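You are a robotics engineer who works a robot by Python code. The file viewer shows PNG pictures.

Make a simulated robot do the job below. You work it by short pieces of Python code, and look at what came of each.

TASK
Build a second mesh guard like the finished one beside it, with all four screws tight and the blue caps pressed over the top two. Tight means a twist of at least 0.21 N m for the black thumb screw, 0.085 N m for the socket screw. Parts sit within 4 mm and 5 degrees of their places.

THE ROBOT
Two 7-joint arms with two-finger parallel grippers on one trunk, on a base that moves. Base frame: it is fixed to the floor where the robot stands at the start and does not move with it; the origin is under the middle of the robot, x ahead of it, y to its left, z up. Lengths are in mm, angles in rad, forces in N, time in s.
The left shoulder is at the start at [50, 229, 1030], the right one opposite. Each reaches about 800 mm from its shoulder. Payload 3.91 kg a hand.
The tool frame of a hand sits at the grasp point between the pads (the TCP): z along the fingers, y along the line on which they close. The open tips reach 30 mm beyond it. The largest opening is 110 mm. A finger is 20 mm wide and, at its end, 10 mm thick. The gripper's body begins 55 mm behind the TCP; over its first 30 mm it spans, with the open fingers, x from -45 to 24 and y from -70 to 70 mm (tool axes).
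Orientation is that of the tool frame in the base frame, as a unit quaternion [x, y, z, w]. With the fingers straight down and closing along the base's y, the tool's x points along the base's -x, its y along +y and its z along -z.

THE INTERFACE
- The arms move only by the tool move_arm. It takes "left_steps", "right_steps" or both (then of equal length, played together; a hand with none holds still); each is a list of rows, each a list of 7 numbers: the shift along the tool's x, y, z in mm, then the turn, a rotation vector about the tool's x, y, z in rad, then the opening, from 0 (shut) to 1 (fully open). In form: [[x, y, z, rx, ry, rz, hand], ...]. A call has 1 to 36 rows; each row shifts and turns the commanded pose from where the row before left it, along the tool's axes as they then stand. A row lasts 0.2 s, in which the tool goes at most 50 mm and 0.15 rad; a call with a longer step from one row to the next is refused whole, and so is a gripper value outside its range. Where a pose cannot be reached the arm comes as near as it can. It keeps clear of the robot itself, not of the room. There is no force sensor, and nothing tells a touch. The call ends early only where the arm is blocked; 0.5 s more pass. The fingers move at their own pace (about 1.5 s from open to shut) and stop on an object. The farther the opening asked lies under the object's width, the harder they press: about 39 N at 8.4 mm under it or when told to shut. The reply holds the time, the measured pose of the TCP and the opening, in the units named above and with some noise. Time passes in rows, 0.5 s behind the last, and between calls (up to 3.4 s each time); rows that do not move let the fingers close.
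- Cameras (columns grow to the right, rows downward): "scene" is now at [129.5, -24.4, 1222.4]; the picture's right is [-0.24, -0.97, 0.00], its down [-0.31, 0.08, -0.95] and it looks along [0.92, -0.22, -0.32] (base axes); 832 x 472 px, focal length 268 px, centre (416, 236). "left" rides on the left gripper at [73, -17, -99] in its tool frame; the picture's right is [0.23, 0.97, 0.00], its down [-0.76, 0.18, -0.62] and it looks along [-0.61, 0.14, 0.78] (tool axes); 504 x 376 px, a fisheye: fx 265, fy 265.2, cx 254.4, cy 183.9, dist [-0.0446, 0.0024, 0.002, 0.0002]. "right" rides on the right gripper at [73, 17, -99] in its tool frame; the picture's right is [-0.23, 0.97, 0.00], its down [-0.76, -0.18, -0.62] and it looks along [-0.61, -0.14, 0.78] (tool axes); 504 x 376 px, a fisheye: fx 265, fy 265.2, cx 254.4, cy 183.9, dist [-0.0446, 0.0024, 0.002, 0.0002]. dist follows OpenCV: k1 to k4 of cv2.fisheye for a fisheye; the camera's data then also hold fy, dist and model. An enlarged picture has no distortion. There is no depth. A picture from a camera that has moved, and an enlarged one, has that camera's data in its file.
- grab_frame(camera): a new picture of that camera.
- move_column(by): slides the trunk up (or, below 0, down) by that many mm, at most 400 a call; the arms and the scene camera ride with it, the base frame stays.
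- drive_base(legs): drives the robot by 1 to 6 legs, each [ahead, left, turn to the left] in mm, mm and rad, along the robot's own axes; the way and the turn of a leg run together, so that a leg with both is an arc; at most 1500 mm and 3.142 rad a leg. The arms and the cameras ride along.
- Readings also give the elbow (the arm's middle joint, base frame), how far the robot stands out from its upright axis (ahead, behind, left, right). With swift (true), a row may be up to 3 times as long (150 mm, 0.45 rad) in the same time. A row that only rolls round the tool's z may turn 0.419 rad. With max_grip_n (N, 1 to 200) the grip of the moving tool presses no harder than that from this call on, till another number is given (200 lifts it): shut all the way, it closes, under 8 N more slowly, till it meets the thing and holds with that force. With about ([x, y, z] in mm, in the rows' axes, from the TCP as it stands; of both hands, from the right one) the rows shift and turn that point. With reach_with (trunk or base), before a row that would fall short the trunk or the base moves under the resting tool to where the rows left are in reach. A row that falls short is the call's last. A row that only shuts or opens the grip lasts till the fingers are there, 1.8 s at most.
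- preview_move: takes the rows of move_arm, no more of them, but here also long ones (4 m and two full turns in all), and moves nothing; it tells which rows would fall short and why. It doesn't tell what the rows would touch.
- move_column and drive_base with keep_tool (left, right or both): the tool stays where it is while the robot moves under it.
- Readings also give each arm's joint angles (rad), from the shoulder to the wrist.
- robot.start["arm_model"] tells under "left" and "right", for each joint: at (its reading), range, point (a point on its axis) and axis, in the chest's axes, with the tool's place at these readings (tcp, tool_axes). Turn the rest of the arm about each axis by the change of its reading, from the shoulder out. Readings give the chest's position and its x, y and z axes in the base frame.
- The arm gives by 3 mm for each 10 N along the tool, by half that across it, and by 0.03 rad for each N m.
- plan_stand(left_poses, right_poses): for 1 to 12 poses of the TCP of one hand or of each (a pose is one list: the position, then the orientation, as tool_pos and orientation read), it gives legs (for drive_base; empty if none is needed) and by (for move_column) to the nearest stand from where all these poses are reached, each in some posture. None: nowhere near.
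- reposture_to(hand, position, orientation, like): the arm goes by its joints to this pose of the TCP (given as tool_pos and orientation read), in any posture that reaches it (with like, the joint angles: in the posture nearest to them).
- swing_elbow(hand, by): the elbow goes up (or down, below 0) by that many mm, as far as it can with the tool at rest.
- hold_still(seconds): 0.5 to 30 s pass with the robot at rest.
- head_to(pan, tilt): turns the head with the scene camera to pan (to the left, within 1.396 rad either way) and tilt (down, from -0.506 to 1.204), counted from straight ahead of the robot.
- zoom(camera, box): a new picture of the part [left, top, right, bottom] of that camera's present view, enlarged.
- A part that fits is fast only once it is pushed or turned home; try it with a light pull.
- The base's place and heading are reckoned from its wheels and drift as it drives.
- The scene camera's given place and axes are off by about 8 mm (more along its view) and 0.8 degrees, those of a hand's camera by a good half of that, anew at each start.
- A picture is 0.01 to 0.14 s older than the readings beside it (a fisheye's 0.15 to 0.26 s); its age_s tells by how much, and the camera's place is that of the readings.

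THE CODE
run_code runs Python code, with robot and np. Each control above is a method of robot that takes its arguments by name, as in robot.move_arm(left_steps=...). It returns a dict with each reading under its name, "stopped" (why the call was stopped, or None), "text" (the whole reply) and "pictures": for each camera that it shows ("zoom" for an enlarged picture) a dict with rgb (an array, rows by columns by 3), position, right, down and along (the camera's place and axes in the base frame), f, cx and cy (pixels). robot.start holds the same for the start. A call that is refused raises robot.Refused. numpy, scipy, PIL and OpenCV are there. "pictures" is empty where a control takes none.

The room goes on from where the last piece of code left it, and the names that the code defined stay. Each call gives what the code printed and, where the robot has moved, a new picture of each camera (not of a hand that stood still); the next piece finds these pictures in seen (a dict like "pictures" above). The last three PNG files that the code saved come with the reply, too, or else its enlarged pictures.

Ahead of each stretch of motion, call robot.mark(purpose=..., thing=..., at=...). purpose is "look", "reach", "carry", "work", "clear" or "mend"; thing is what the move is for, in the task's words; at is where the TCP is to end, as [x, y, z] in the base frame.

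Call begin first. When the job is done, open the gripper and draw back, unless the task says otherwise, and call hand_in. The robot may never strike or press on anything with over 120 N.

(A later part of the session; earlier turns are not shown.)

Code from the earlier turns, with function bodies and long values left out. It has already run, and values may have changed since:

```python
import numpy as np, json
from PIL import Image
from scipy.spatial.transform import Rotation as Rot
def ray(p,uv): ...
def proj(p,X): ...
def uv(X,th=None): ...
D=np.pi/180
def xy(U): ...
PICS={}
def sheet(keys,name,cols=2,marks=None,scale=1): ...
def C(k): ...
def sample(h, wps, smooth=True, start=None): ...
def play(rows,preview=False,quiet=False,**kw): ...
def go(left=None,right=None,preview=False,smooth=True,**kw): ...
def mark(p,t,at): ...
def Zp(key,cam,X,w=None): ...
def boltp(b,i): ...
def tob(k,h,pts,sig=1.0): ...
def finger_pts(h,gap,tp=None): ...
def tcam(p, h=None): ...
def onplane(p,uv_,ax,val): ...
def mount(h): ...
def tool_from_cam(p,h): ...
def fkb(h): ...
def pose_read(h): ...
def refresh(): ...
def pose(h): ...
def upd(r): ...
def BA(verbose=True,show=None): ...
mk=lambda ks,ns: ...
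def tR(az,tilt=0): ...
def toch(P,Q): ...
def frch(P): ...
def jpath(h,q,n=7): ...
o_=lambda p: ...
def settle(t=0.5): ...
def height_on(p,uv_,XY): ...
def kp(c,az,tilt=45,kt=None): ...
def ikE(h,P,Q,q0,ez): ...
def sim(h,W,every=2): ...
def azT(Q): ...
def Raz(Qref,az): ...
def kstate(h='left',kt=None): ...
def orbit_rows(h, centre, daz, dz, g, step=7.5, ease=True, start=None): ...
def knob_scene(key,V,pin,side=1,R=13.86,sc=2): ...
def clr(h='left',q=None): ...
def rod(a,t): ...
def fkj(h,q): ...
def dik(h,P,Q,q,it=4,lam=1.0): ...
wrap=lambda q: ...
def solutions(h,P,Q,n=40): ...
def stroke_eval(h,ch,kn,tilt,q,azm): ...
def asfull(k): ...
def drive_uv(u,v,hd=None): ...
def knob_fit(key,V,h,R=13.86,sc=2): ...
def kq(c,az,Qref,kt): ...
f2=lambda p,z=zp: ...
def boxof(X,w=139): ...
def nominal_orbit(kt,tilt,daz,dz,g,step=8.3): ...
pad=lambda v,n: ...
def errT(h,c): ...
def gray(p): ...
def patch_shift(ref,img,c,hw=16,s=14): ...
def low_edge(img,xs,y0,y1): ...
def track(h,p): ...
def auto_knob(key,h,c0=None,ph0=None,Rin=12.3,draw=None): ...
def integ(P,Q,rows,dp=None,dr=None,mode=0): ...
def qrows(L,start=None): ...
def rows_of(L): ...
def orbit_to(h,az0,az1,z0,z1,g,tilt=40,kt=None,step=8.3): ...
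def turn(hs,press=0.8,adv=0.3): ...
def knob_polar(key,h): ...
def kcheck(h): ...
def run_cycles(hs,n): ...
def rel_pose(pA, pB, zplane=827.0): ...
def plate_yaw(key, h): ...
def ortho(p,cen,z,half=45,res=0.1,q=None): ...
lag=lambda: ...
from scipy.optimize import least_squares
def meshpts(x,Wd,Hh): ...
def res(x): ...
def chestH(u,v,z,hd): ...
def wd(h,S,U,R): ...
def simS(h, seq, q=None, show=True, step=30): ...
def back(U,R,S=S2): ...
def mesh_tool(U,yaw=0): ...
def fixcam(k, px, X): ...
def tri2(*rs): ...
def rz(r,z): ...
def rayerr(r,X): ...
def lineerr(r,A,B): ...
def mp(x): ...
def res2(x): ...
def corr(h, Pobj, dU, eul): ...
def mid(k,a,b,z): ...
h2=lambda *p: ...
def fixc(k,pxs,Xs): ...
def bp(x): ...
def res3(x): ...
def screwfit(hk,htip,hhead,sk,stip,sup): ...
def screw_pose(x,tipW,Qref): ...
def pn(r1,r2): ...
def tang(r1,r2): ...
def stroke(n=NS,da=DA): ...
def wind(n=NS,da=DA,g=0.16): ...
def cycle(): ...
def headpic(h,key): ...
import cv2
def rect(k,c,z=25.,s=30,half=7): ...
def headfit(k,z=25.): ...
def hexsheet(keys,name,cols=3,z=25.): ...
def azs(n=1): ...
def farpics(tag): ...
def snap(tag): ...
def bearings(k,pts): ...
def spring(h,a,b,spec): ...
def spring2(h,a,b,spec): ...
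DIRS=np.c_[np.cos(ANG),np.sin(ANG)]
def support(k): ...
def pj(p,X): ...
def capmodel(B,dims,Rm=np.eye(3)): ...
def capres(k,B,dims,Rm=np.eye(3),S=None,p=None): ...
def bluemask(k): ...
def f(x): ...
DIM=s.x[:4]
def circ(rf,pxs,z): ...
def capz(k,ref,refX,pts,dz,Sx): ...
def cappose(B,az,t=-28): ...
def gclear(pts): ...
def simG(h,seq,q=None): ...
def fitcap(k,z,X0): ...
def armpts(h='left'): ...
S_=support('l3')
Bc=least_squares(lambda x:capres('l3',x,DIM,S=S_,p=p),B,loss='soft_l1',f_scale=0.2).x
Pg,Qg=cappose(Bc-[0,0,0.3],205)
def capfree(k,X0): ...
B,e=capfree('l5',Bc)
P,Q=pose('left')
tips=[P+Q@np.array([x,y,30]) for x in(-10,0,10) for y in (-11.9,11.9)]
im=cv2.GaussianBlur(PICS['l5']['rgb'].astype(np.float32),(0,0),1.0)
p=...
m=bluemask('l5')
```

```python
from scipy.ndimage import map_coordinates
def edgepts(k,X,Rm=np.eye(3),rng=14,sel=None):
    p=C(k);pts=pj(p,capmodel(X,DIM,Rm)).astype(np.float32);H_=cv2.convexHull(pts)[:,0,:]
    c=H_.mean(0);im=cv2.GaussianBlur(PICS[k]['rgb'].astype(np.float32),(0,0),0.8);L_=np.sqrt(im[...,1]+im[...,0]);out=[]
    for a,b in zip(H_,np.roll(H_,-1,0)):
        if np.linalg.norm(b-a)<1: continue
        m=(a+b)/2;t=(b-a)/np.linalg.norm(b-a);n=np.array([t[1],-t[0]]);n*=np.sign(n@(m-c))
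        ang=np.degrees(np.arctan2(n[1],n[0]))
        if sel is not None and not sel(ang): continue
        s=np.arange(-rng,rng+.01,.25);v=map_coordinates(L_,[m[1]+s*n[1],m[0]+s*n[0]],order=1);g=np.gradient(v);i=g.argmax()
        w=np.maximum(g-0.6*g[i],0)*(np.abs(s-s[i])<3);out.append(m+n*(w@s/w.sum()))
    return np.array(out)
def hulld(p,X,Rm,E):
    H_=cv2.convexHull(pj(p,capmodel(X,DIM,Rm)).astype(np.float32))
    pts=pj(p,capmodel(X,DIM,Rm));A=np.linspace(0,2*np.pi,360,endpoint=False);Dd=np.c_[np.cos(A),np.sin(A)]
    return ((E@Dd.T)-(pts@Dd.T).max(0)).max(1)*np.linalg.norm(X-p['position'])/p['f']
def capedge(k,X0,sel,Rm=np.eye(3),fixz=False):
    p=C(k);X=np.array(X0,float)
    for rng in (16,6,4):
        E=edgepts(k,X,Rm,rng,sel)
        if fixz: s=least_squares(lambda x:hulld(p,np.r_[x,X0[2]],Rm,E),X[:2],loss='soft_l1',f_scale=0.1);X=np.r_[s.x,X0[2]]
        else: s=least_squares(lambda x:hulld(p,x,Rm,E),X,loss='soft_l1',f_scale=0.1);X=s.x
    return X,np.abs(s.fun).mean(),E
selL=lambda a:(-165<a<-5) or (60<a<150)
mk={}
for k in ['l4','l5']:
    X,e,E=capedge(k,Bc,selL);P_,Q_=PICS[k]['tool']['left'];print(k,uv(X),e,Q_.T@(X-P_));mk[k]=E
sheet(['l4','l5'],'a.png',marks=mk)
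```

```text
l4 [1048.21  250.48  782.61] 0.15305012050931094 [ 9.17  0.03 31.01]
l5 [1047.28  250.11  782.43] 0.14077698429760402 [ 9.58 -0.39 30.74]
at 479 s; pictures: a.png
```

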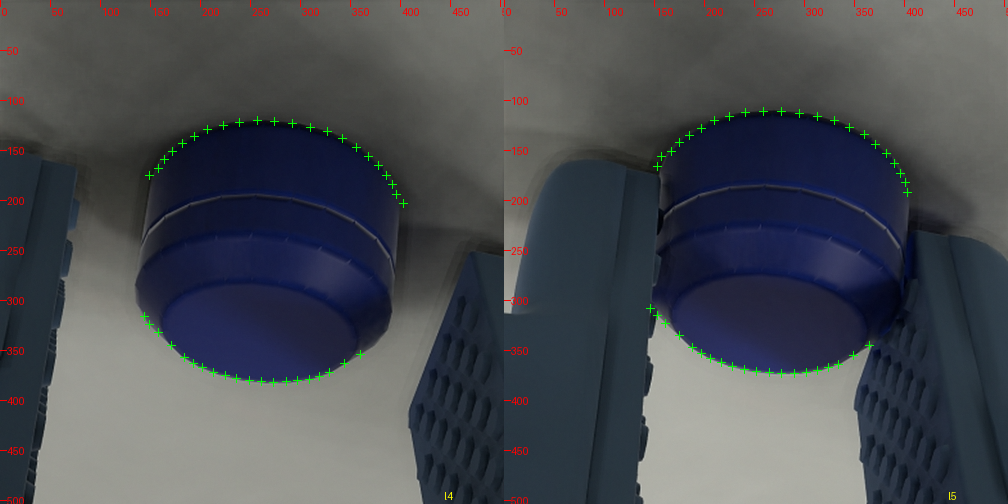

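```python
P,Q=pose('left');UPt=Q.T@np.array([0,0,1.]);CT2=np.array([8.4,0,33.2]);print(UPt)
SR2=xy([782.4,-574.1,1043.5])
Qf=tR(105,-28)
a=Qf@UPt;Qf=Rot.from_rotvec(np.cross(a,[0,0,1.])).as_matrix()@Qf
Pf=SR2+[0,0,7]-Qf@CT2
wp=[dict(p=P+[0,0,20],v=20),dict(p=P+xy([-10,-6,110])),dict(p=xy([990,185,1085]),R=tR(197,-28)),dict(p=xy([955,90,1135]),R=tR(186,-28)),dict(p=xy([925,-30,1135]),R=tR(172,-28)),dict(p=xy([875,-300,1125]),R=tR(135,-28)),dict(p=Pf+[0,0,22],R=Qf),dict(p=Pf,v=11)]
L=sample('left',wp);print(len(L))
print(min(uv(p+q@CT2)[2] for p,q,g in L if -30<uv(p+q@CT2)[1]<70))
go(left=wp,preview=True)
```

```text
[-0.47  0.   -0.88]
33
1101.742578789682
32 rows: every row is in reach
at 479 s; pictures: scene
```

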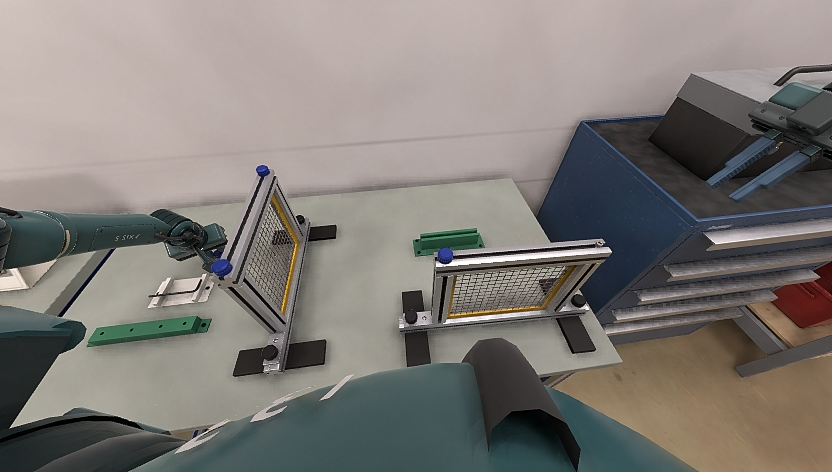

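```python
Zp('s6','scene',SR2+[0,0,3],w=40)
Zp('r6','right',SR2+[0,0,3],w=60)
mark('carry','blue cap',Pf)
r=go(left=wp)
settle()
W_=armpts();print(np.round(W_),gclear(W_[:3]))
P,Q=pose('left');print(uv(P+Q@CT2),Q@UPt)
Zp('s7','scene',SR2+[0,0,6],w=40)
Zp('r7','right',SR2+[0,0,6],w=60)
Zp('l7','left',SR2+[0,0,6],w=110)
sheet(['s6','r6','s7','r7'],'a.png');sheet(['l7'],'b.png',cols=1,scale=2)
```

```text
t 485.7 stopped None
left [ 638.36 -722.26 1083.55] az 92.57 zaxis [0.0259, -0.47, -0.8823] gap 22.6 q [1.672, -0.131, -1.63, 1.393, -1.721, 1.096, -2.569] elb [746.7, -358.1, 1265.5]
  > left joints allow a turn about the tool's z of: [0.349, -5.934]
[[ 536.  -40. 1237.]
 [ 809. -185. 1266.]
 [ 757. -480. 1253.]
 [ 785. -580. 1059.]] 251
[ 782.56 -573.82 1050.32] [-0.  0.  1.]
at 486 s; pictures: scene, left, a.png, b.png
```

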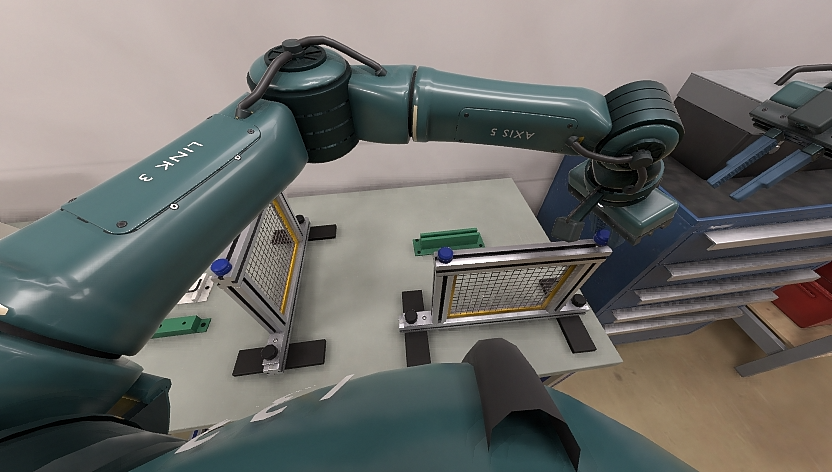

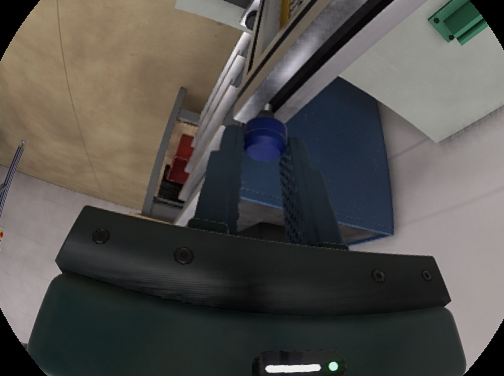

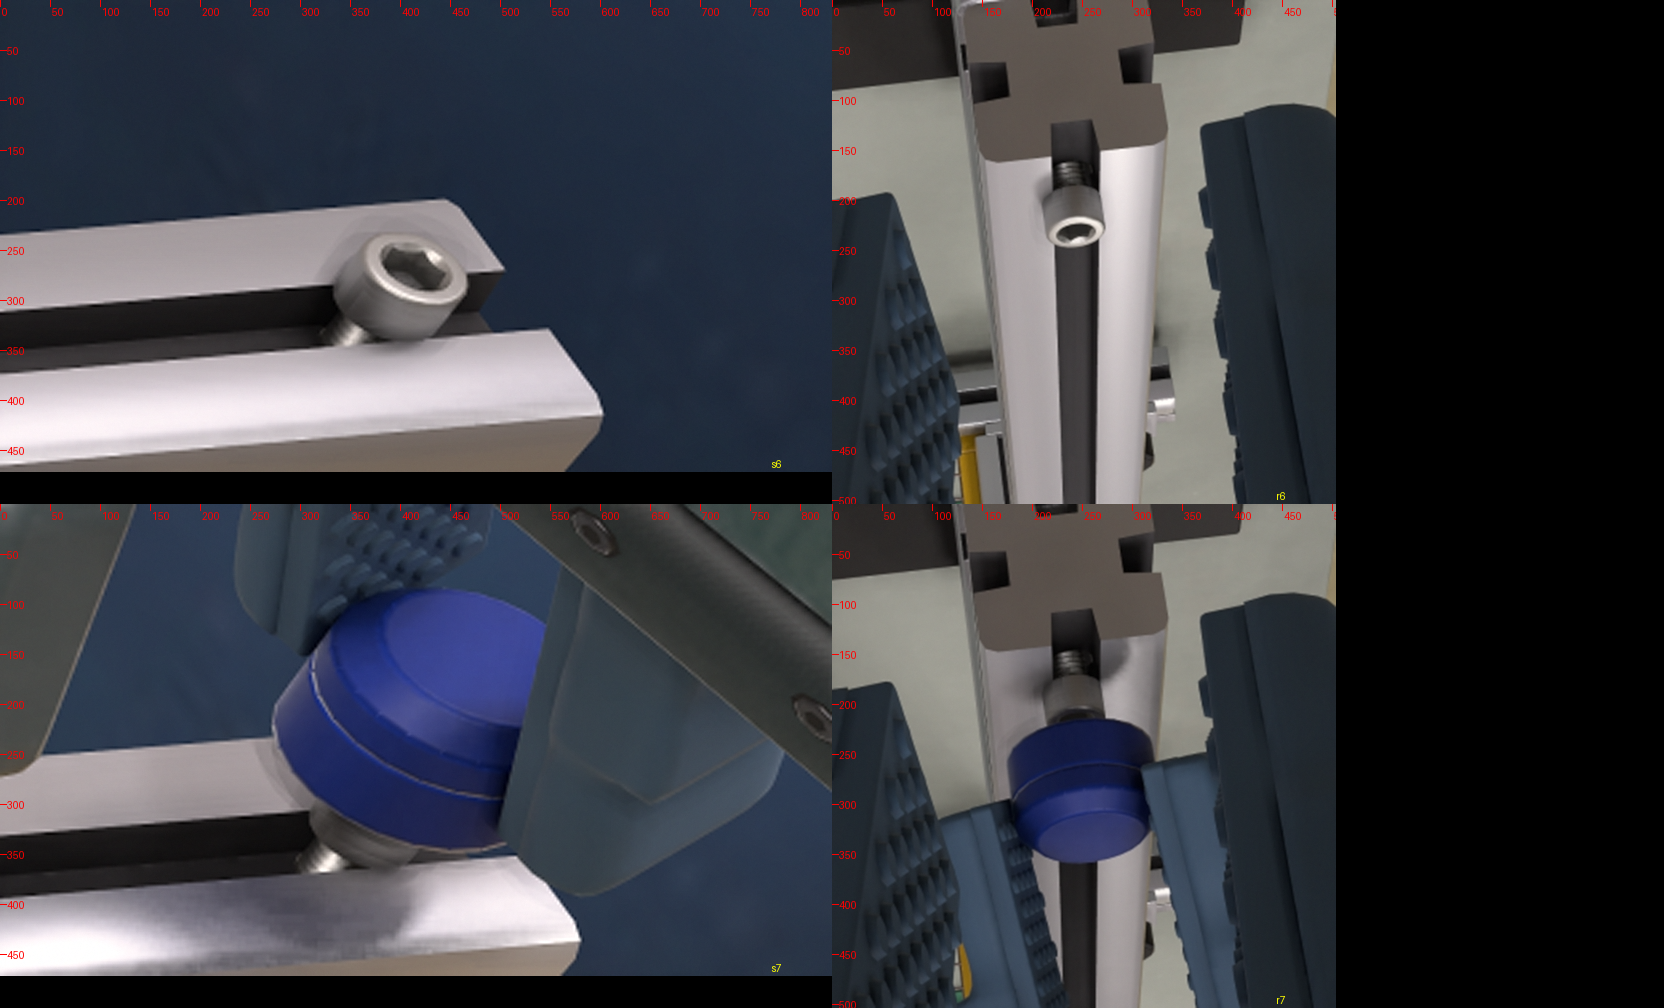

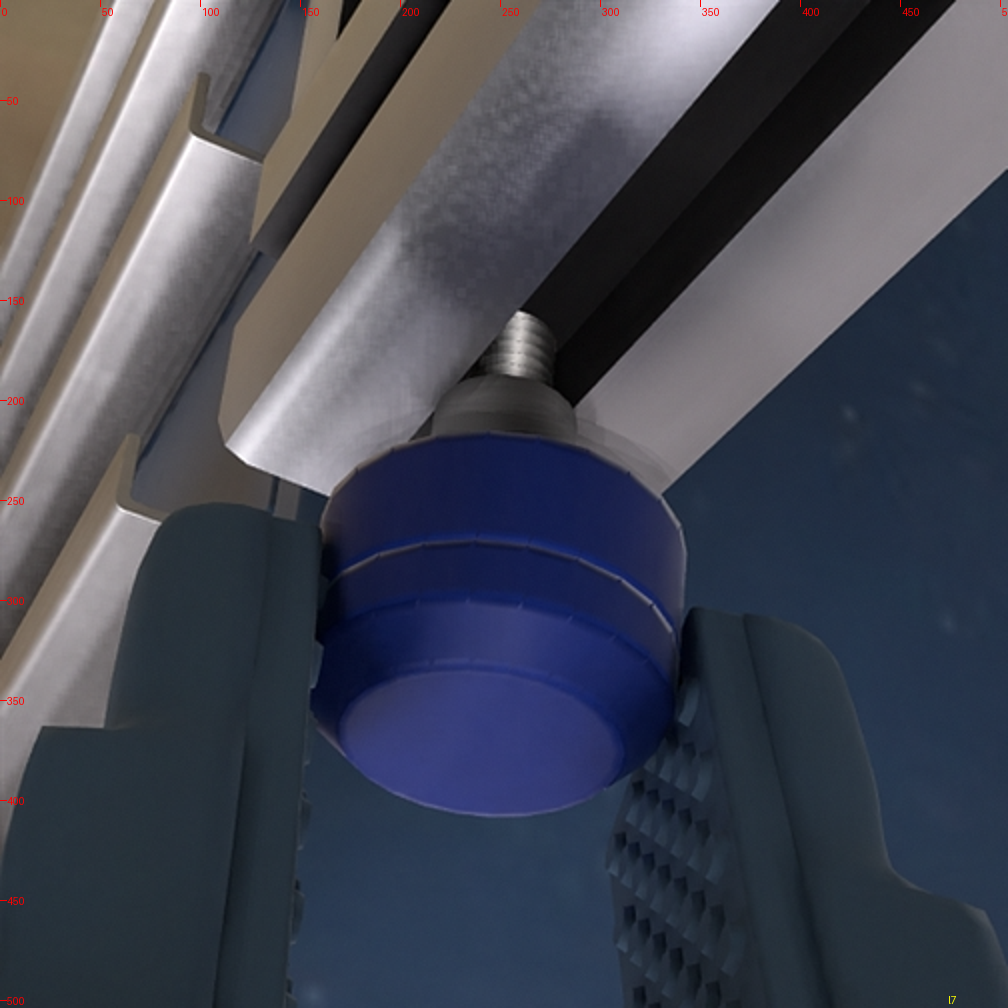

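```python
sheet(['s6','s7'],'a.png',cols=1,scale=2);sheet(['r6'],'b.png',cols=1,scale=2);sheet(['r7'],'c.png',cols=1,scale=2)
```

```text
at 486 s; pictures: a.png, b.png, c.png
```

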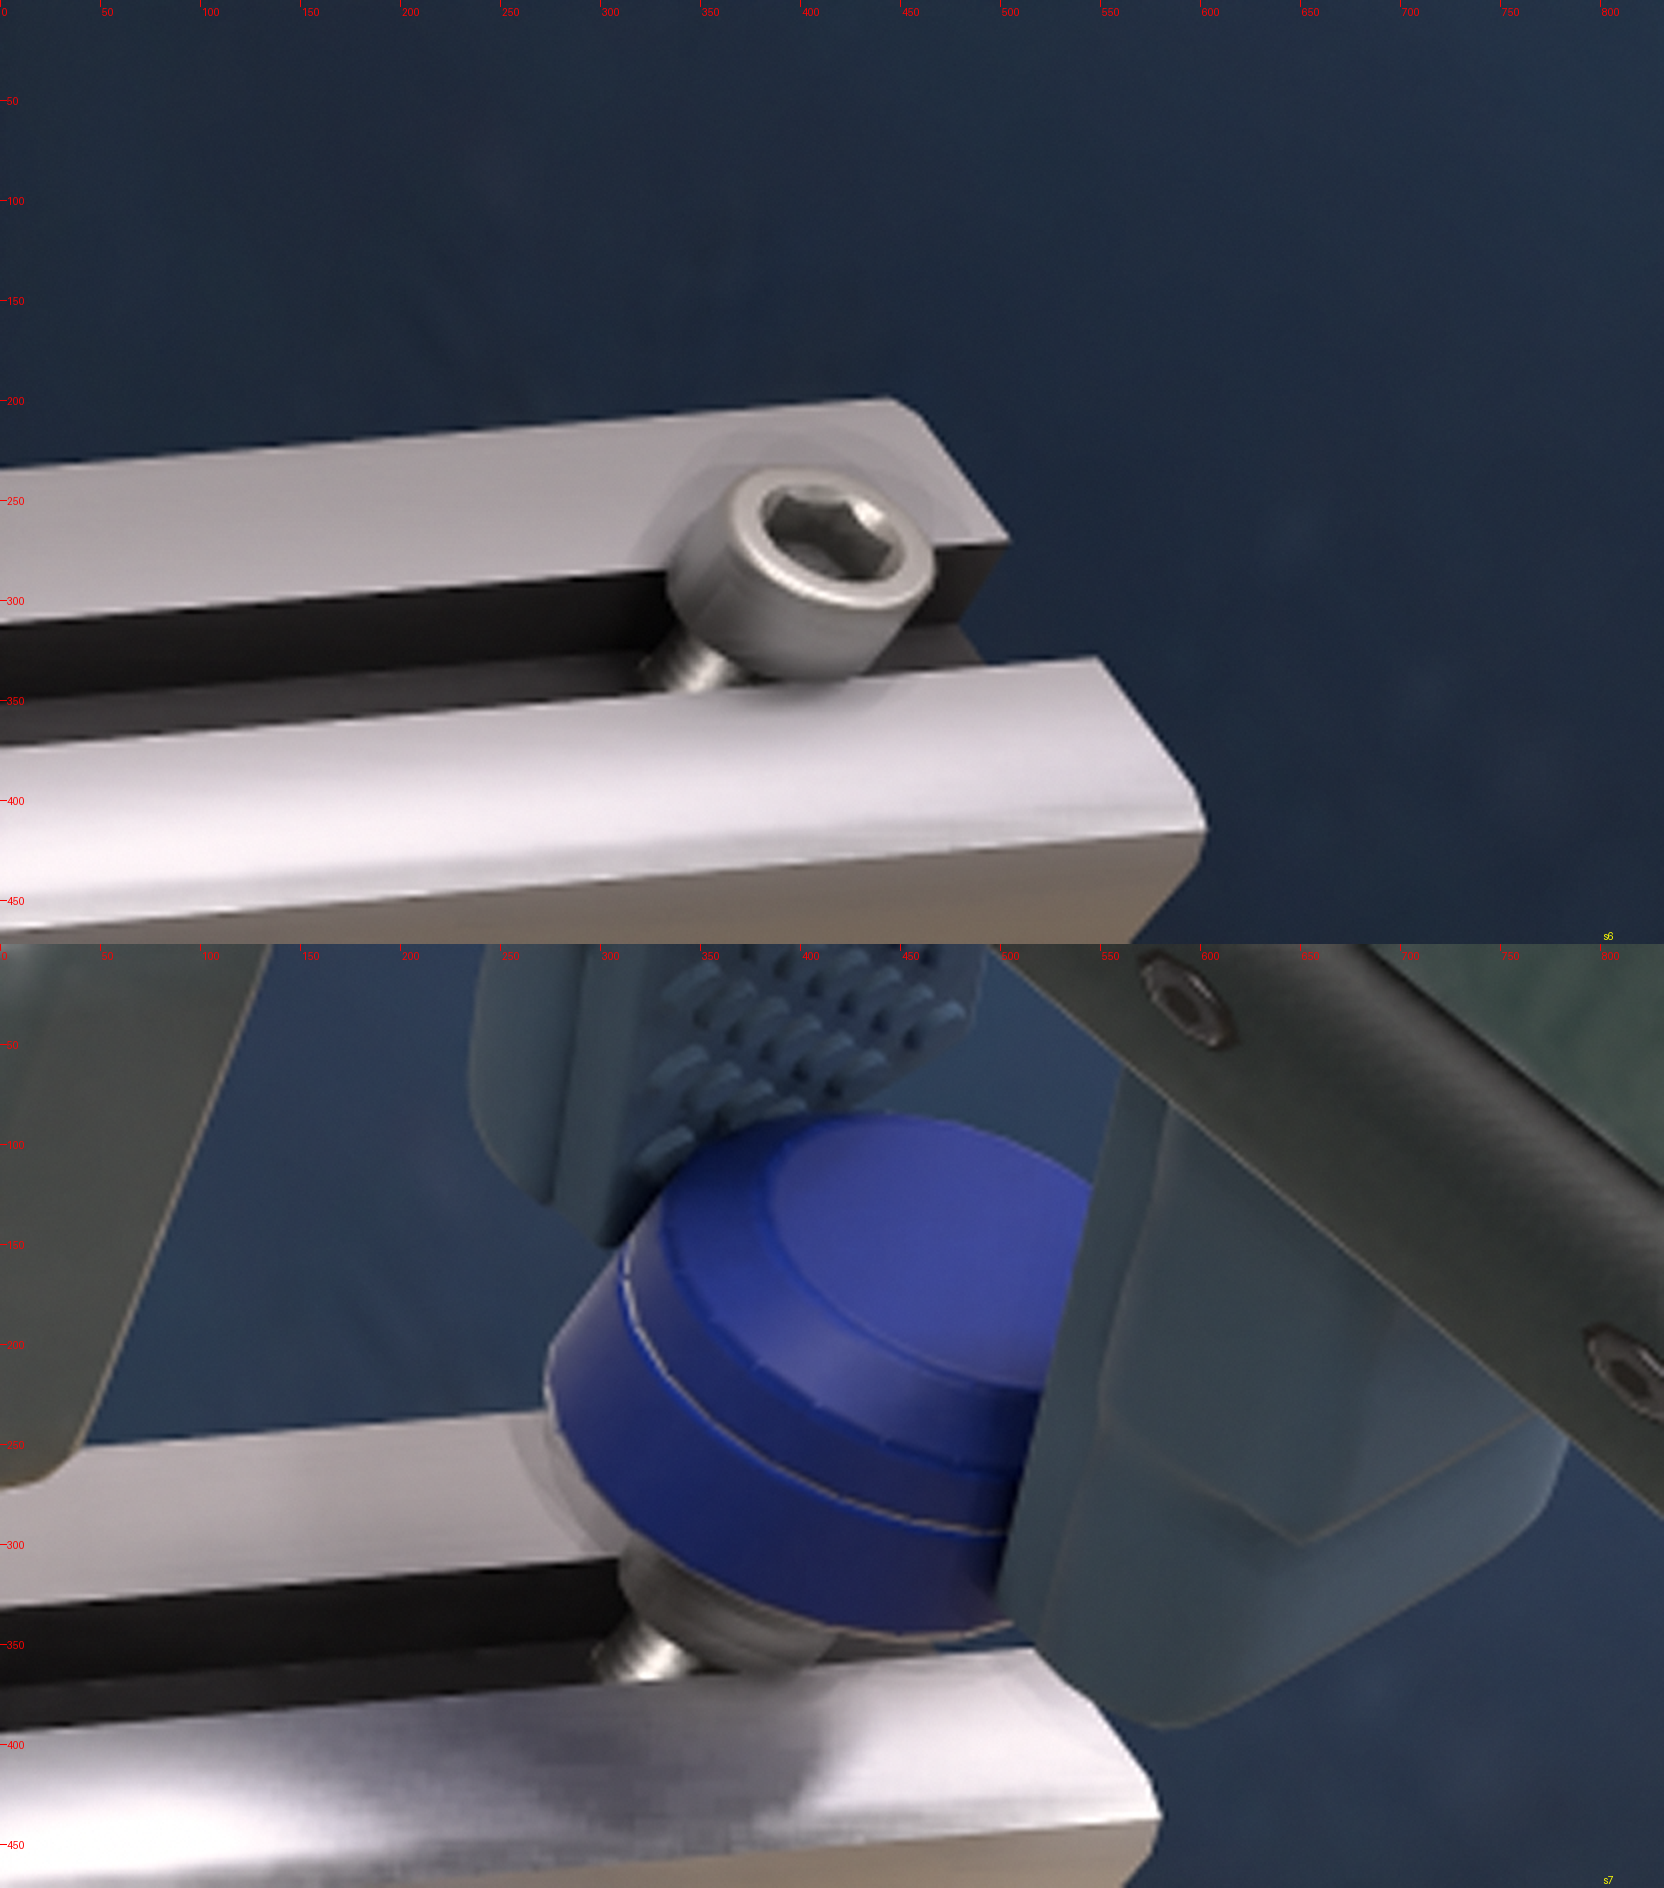

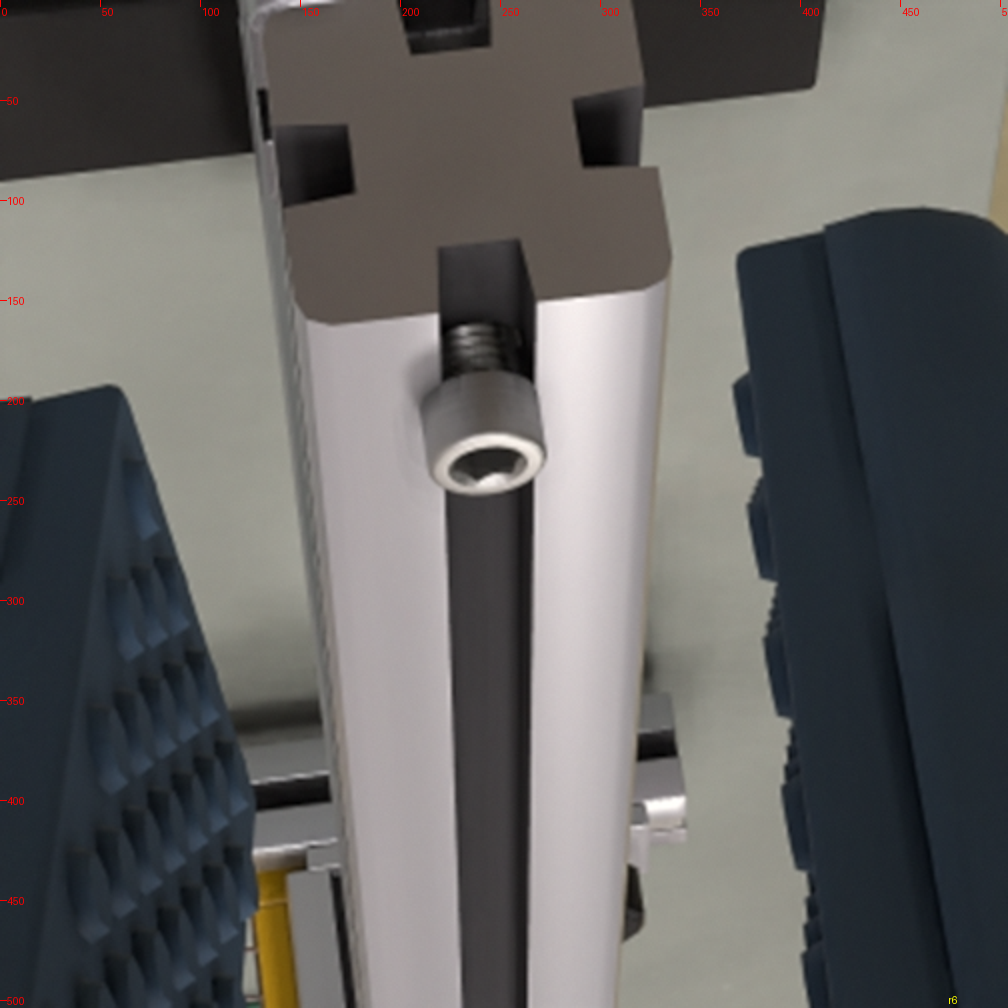

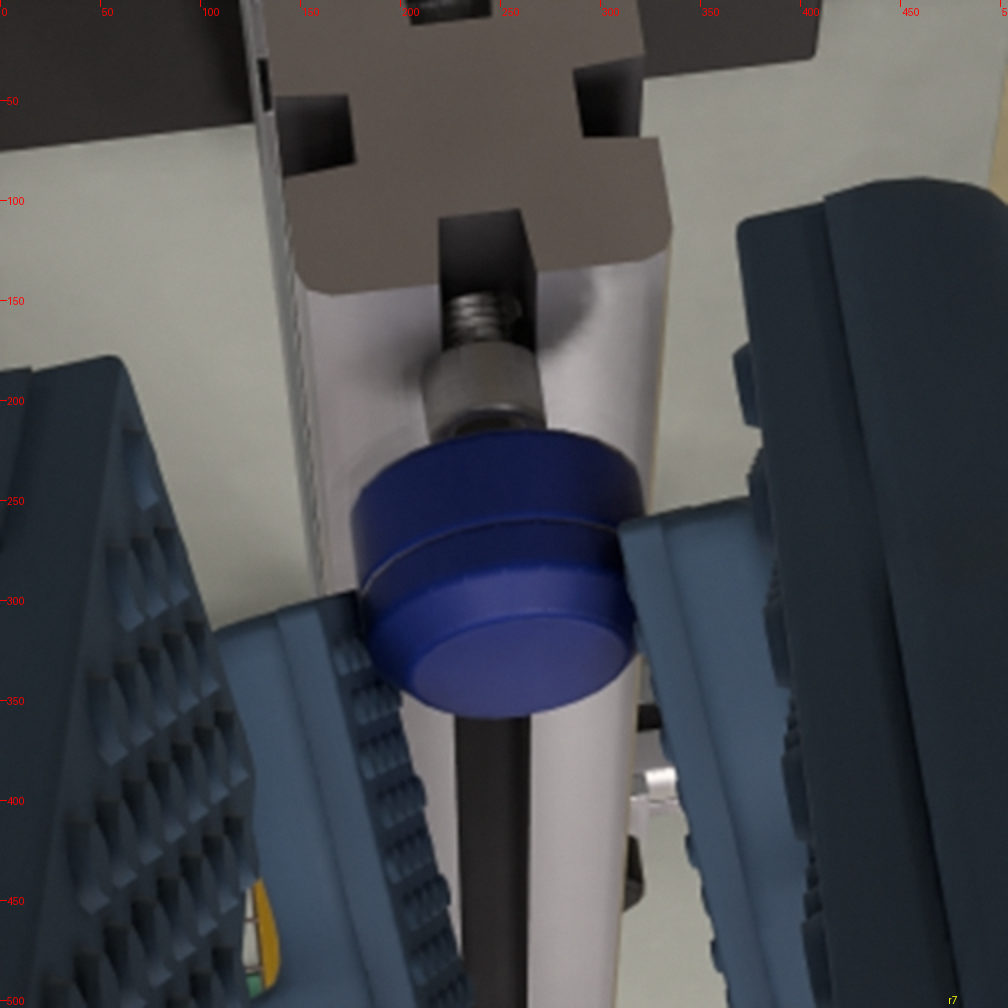

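```python
def ringres(rf,pxs,Cn,n,rad):
    out=[]
    for q in pxs:
        o,d=rf(h2(*q));X=o+d*((Cn-o)@n)/(d@n);w=X-Cn;r_=np.linalg.norm(w)
        t=np.cross(n,w/r_);sc=np.abs(np.cross(t,d)@(w/r_))/np.linalg.norm(np.cross(t,d))
        out.append((r_-rad)*sc)
    return np.array(out)
def capfit(obs,X0,tilt=True):
    def f(x):
        n=Rot.from_rotvec([x[3],x[4],0]).as_matrix()[:,2] if tilt else np.array([0,0,1.])
        return np.concatenate([ringres(rf,px,x[:3]+n*h,n,rad) for rf,px,h,rad in obs])
    s=least_squares(f,np.r_[X0,0,0] if tilt else X0,loss='soft_l1',f_scale=0.15);x=s.x
    n=Rot.from_rotvec([x[3],x[4],0]).as_matrix()[:,2] if tilt else np.array([0,0,1.])
    return x[:3],n,np.abs(s.fun).mean()
rs=fixc('s7',[h2(788,578)],[SR2]);rr=fixc('r7',[h2(488,434)],[SR2])
sb=[(545,445),(556,480),(583,527),(620,572),(670,612),(730,650),(790,676),(850,689),(905,694),(960,690),(1005,679)]
st=[(768,245),(790,320),(850,385),(930,422),(1030,445),(890,169),(1000,194),(1085,240),(800,180)]
rb=[(352,520),(362,497),(385,474),(420,454),(460,439),(500,431),(540,430),(580,438),(615,457),(635,480),(643,503)]
rt=[(411,675),(623,648),(520,614),(500,717),(440,640),(580,618),(590,692),(440,708)]
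obs=[(rs,sb,0,11.9),(rs,st,13.94,9.0),(rr,rb,0,11.9),(rr,rt,13.94,9.0)]
for t in (False,True):
    X,n,e=capfit(obs,SR2+[0,0,7],t);print(uv(X-SR2),uv(n)/D,e)
X,n,e=capfit([obs[0],obs[2]],SR2+[0,0,7],False);print('bottom only',uv(X-SR2),e)
rl=lambda q:ray(C('l7'),q)
lb=[(322,535),(330,497),(365,467),(420,445),(460,434),(505,431),(550,438),(595,453),(635,473),(660,495),(680,525),(686,555)]
lh=[(434,410),(445,395),(470,381),(505,376),(540,380),(565,393),(576,410)]
lt=[(341,740),(622,745),(480,669),(500,815),(400,681),(570,688),(580,800),(400,797)]
Hh=least_squares(lambda x:ringres(rl,lh,np.r_[x,1037.5],np.array([0,0,1.]),5.0),SR2[:2]).x;print('head by left',uv(np.r_[Hh,0])-uv(SR2))
for z in (X[2]-1,X[2],X[2]+1):
    s=least_squares(lambda x:ringres(rl,lb,np.r_[x,z],np.array([0,0,1.]),11.9),SR2[:2]);print(z,uv(np.r_[s.x-Hh,0]),np.abs(s.fun).mean())
Xl,n,e=capfit([(rl,lb,0,11.9),(rl,lt,13.94,9.0)],X,True);print(uv(Xl-np.r_[Hh,1043.5]),uv(n)/D,e)
```

```text
s7 fix mm 0.5100731736074534
r7 fix mm 2.60078195863537
[0.09 1.85 6.  ] [ 0.   0.  57.3] 0.27596528682000204
[0.11 2.27 5.97] [-0.47 -2.3  57.25] 0.24943917508575814
bottom only [-0.01  1.82  5.68] 0.14145327625457235
head by left [    0.95    -2.49 -1043.5 ]
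1048.1778650077683 [0.33 0.78 0.  ] 0.12309856996475149
1049.1778650077683 [-0.19  1.89  0.  ] 0.08980769197205353
1050.1778650077683 [-0.69  2.99  0.  ] 0.08742559335321298
[-6.68 13.11 13.88] [ 25.99 -44.19  25.59] 0.4647101582482024
at 486 s; pictures: none, as the robot has not moved
```

```python
P,Q=pose('left');Pn=P+xy([0,-1.85,-4.2])
mark('carry','blue cap',Pn)
d=Q.T@(Pn-P)
r=play({'left':[list(d/2)+[0,0,0,0]]*2});settle()
print(uv(pose('left')[0]-P))
Zp('s8','scene',SR2+[0,0,6],w=40)
Zp('r8','right',SR2+[0,0,6],w=60)
Zp('l8','left',SR2+[0,0,6],w=110)
sheet(['s8'],'a.png',cols=1,scale=2);sheet(['r8'],'b.png',cols=1,scale=2);sheet(['l8'],'c.png',cols=1,scale=2)
```

```text
t 486.9 stopped None
left [ 638.95 -724.33 1079.86] az 92.46 zaxis [0.0233, -0.4689, -0.883] gap 22.6 q [1.665, -0.138, -1.635, 1.381, -1.723, 1.091, -2.574] elb [750.0, -360.0, 1265.2]
  > left joints allow a turn about the tool's z of: [0.349, -5.934]
[ 1.   -1.95 -3.66]
at 487 s; pictures: scene, left, a.png, b.png, c.png
```

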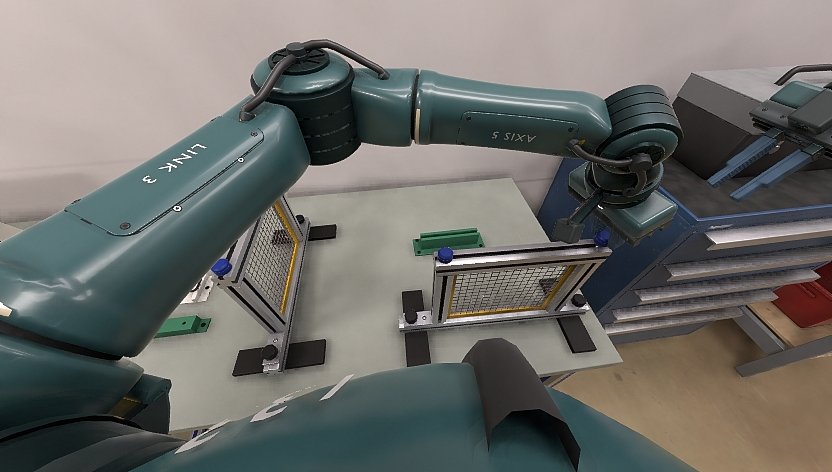

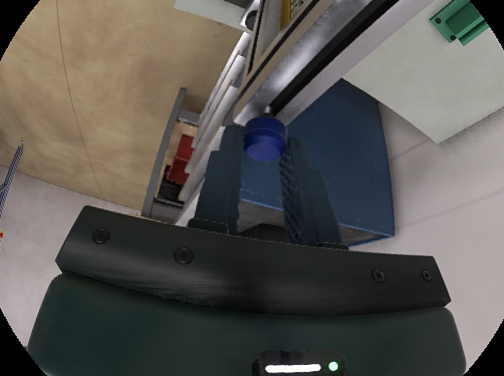

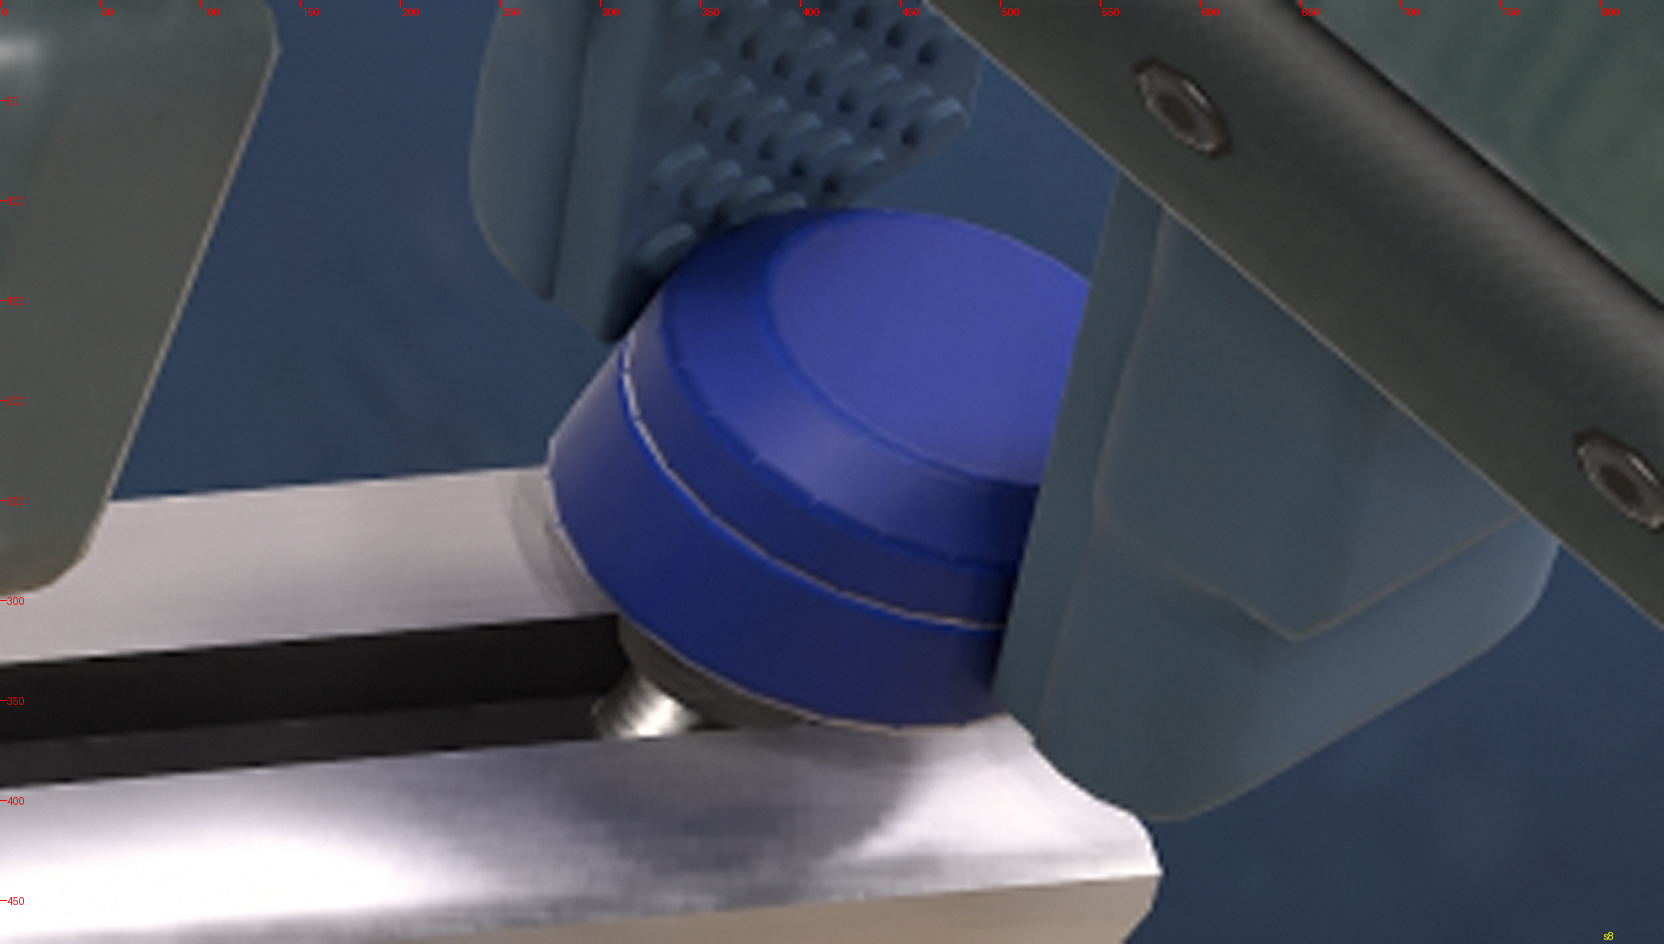

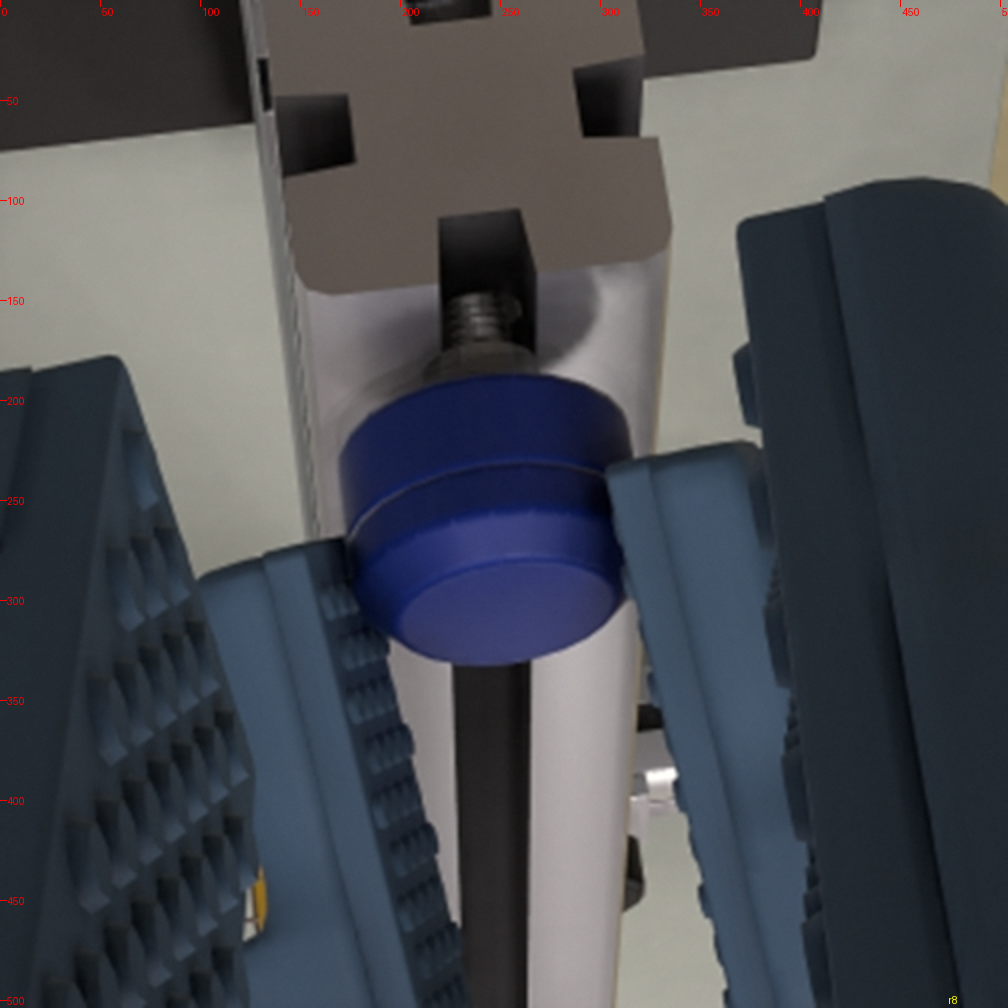

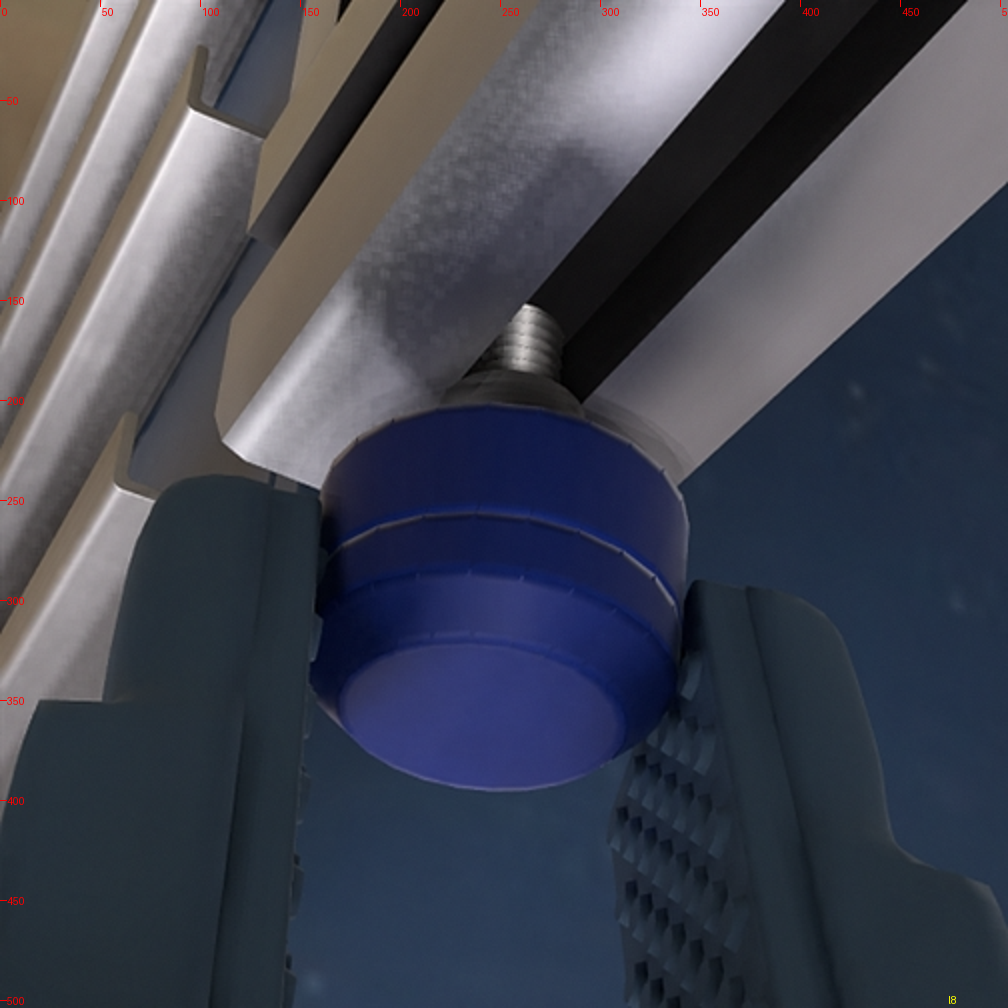

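```python
rs=fixc('s8',[h2(788,578)],[SR2]);rr=fixc('r8',[h2(488,434)],[SR2])
sb=[(548,475),(558,520),(583,563),(620,610),(670,650),(730,687),(790,713),(850,726),(905,731),(960,728),(1000,718)]
rb=[(339,466),(348,442),(372,419),(405,399),(447,383),(490,375),(530,374),(570,382),(603,399),(623,420),(632,447)]
X,n,e=capfit([(rs,sb,0,11.9),(rr,rb,0,11.9)],SR2+[0,0,2],False);print('bottom only',uv(X-SR2),e)
```

```text
s8 fix mm 0.5100731736074534
r8 fix mm 2.6592759235604158
bottom only [ 0.5  -0.5   1.86] 0.11145825246751001
at 487 s; pictures: none, as the robot has not moved
```

```python
P,Q=pose('left');P0c=P.copy()
mark('work','blue cap',P+xy([-0.5,0.45,-7.6]))
rows=[list(Q.T@xy(d))+[0,0,0,0] for d in ([-0.5,0.45,-0.8],[0,0,-1.8],[0,0,-2.5],[0,0,-2.5])]
r=play({'left':rows});settle()
print(uv(pose('left')[0]-P))
Zp('s9','scene',SR2+[0,0,6],w=40)
Zp('r9','right',SR2+[0,0,6],w=60)
Zp('l9','left',SR2+[0,0,6],w=110)
sheet(['s9'],'a.png',cols=1,scale=2);sheet(['r9'],'b.png',cols=1,scale=2);sheet(['l9'],'c.png',cols=1,scale=2)
```

```text
t 488.4 stopped None
left [ 639.08 -723.26 1077.16] az 92.53 zaxis [0.0257, -0.4748, -0.8797] gap 22.6 q [1.662, -0.138, -1.641, 1.388, -1.735, 1.082, -2.566] elb [749.6, -357.4, 1262.6]
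  > left joints allow a turn about the tool's z of: [0.349, -5.934]
[-0.08  1.07 -2.72]
at 489 s; pictures: scene, a.png, b.png, c.png
```

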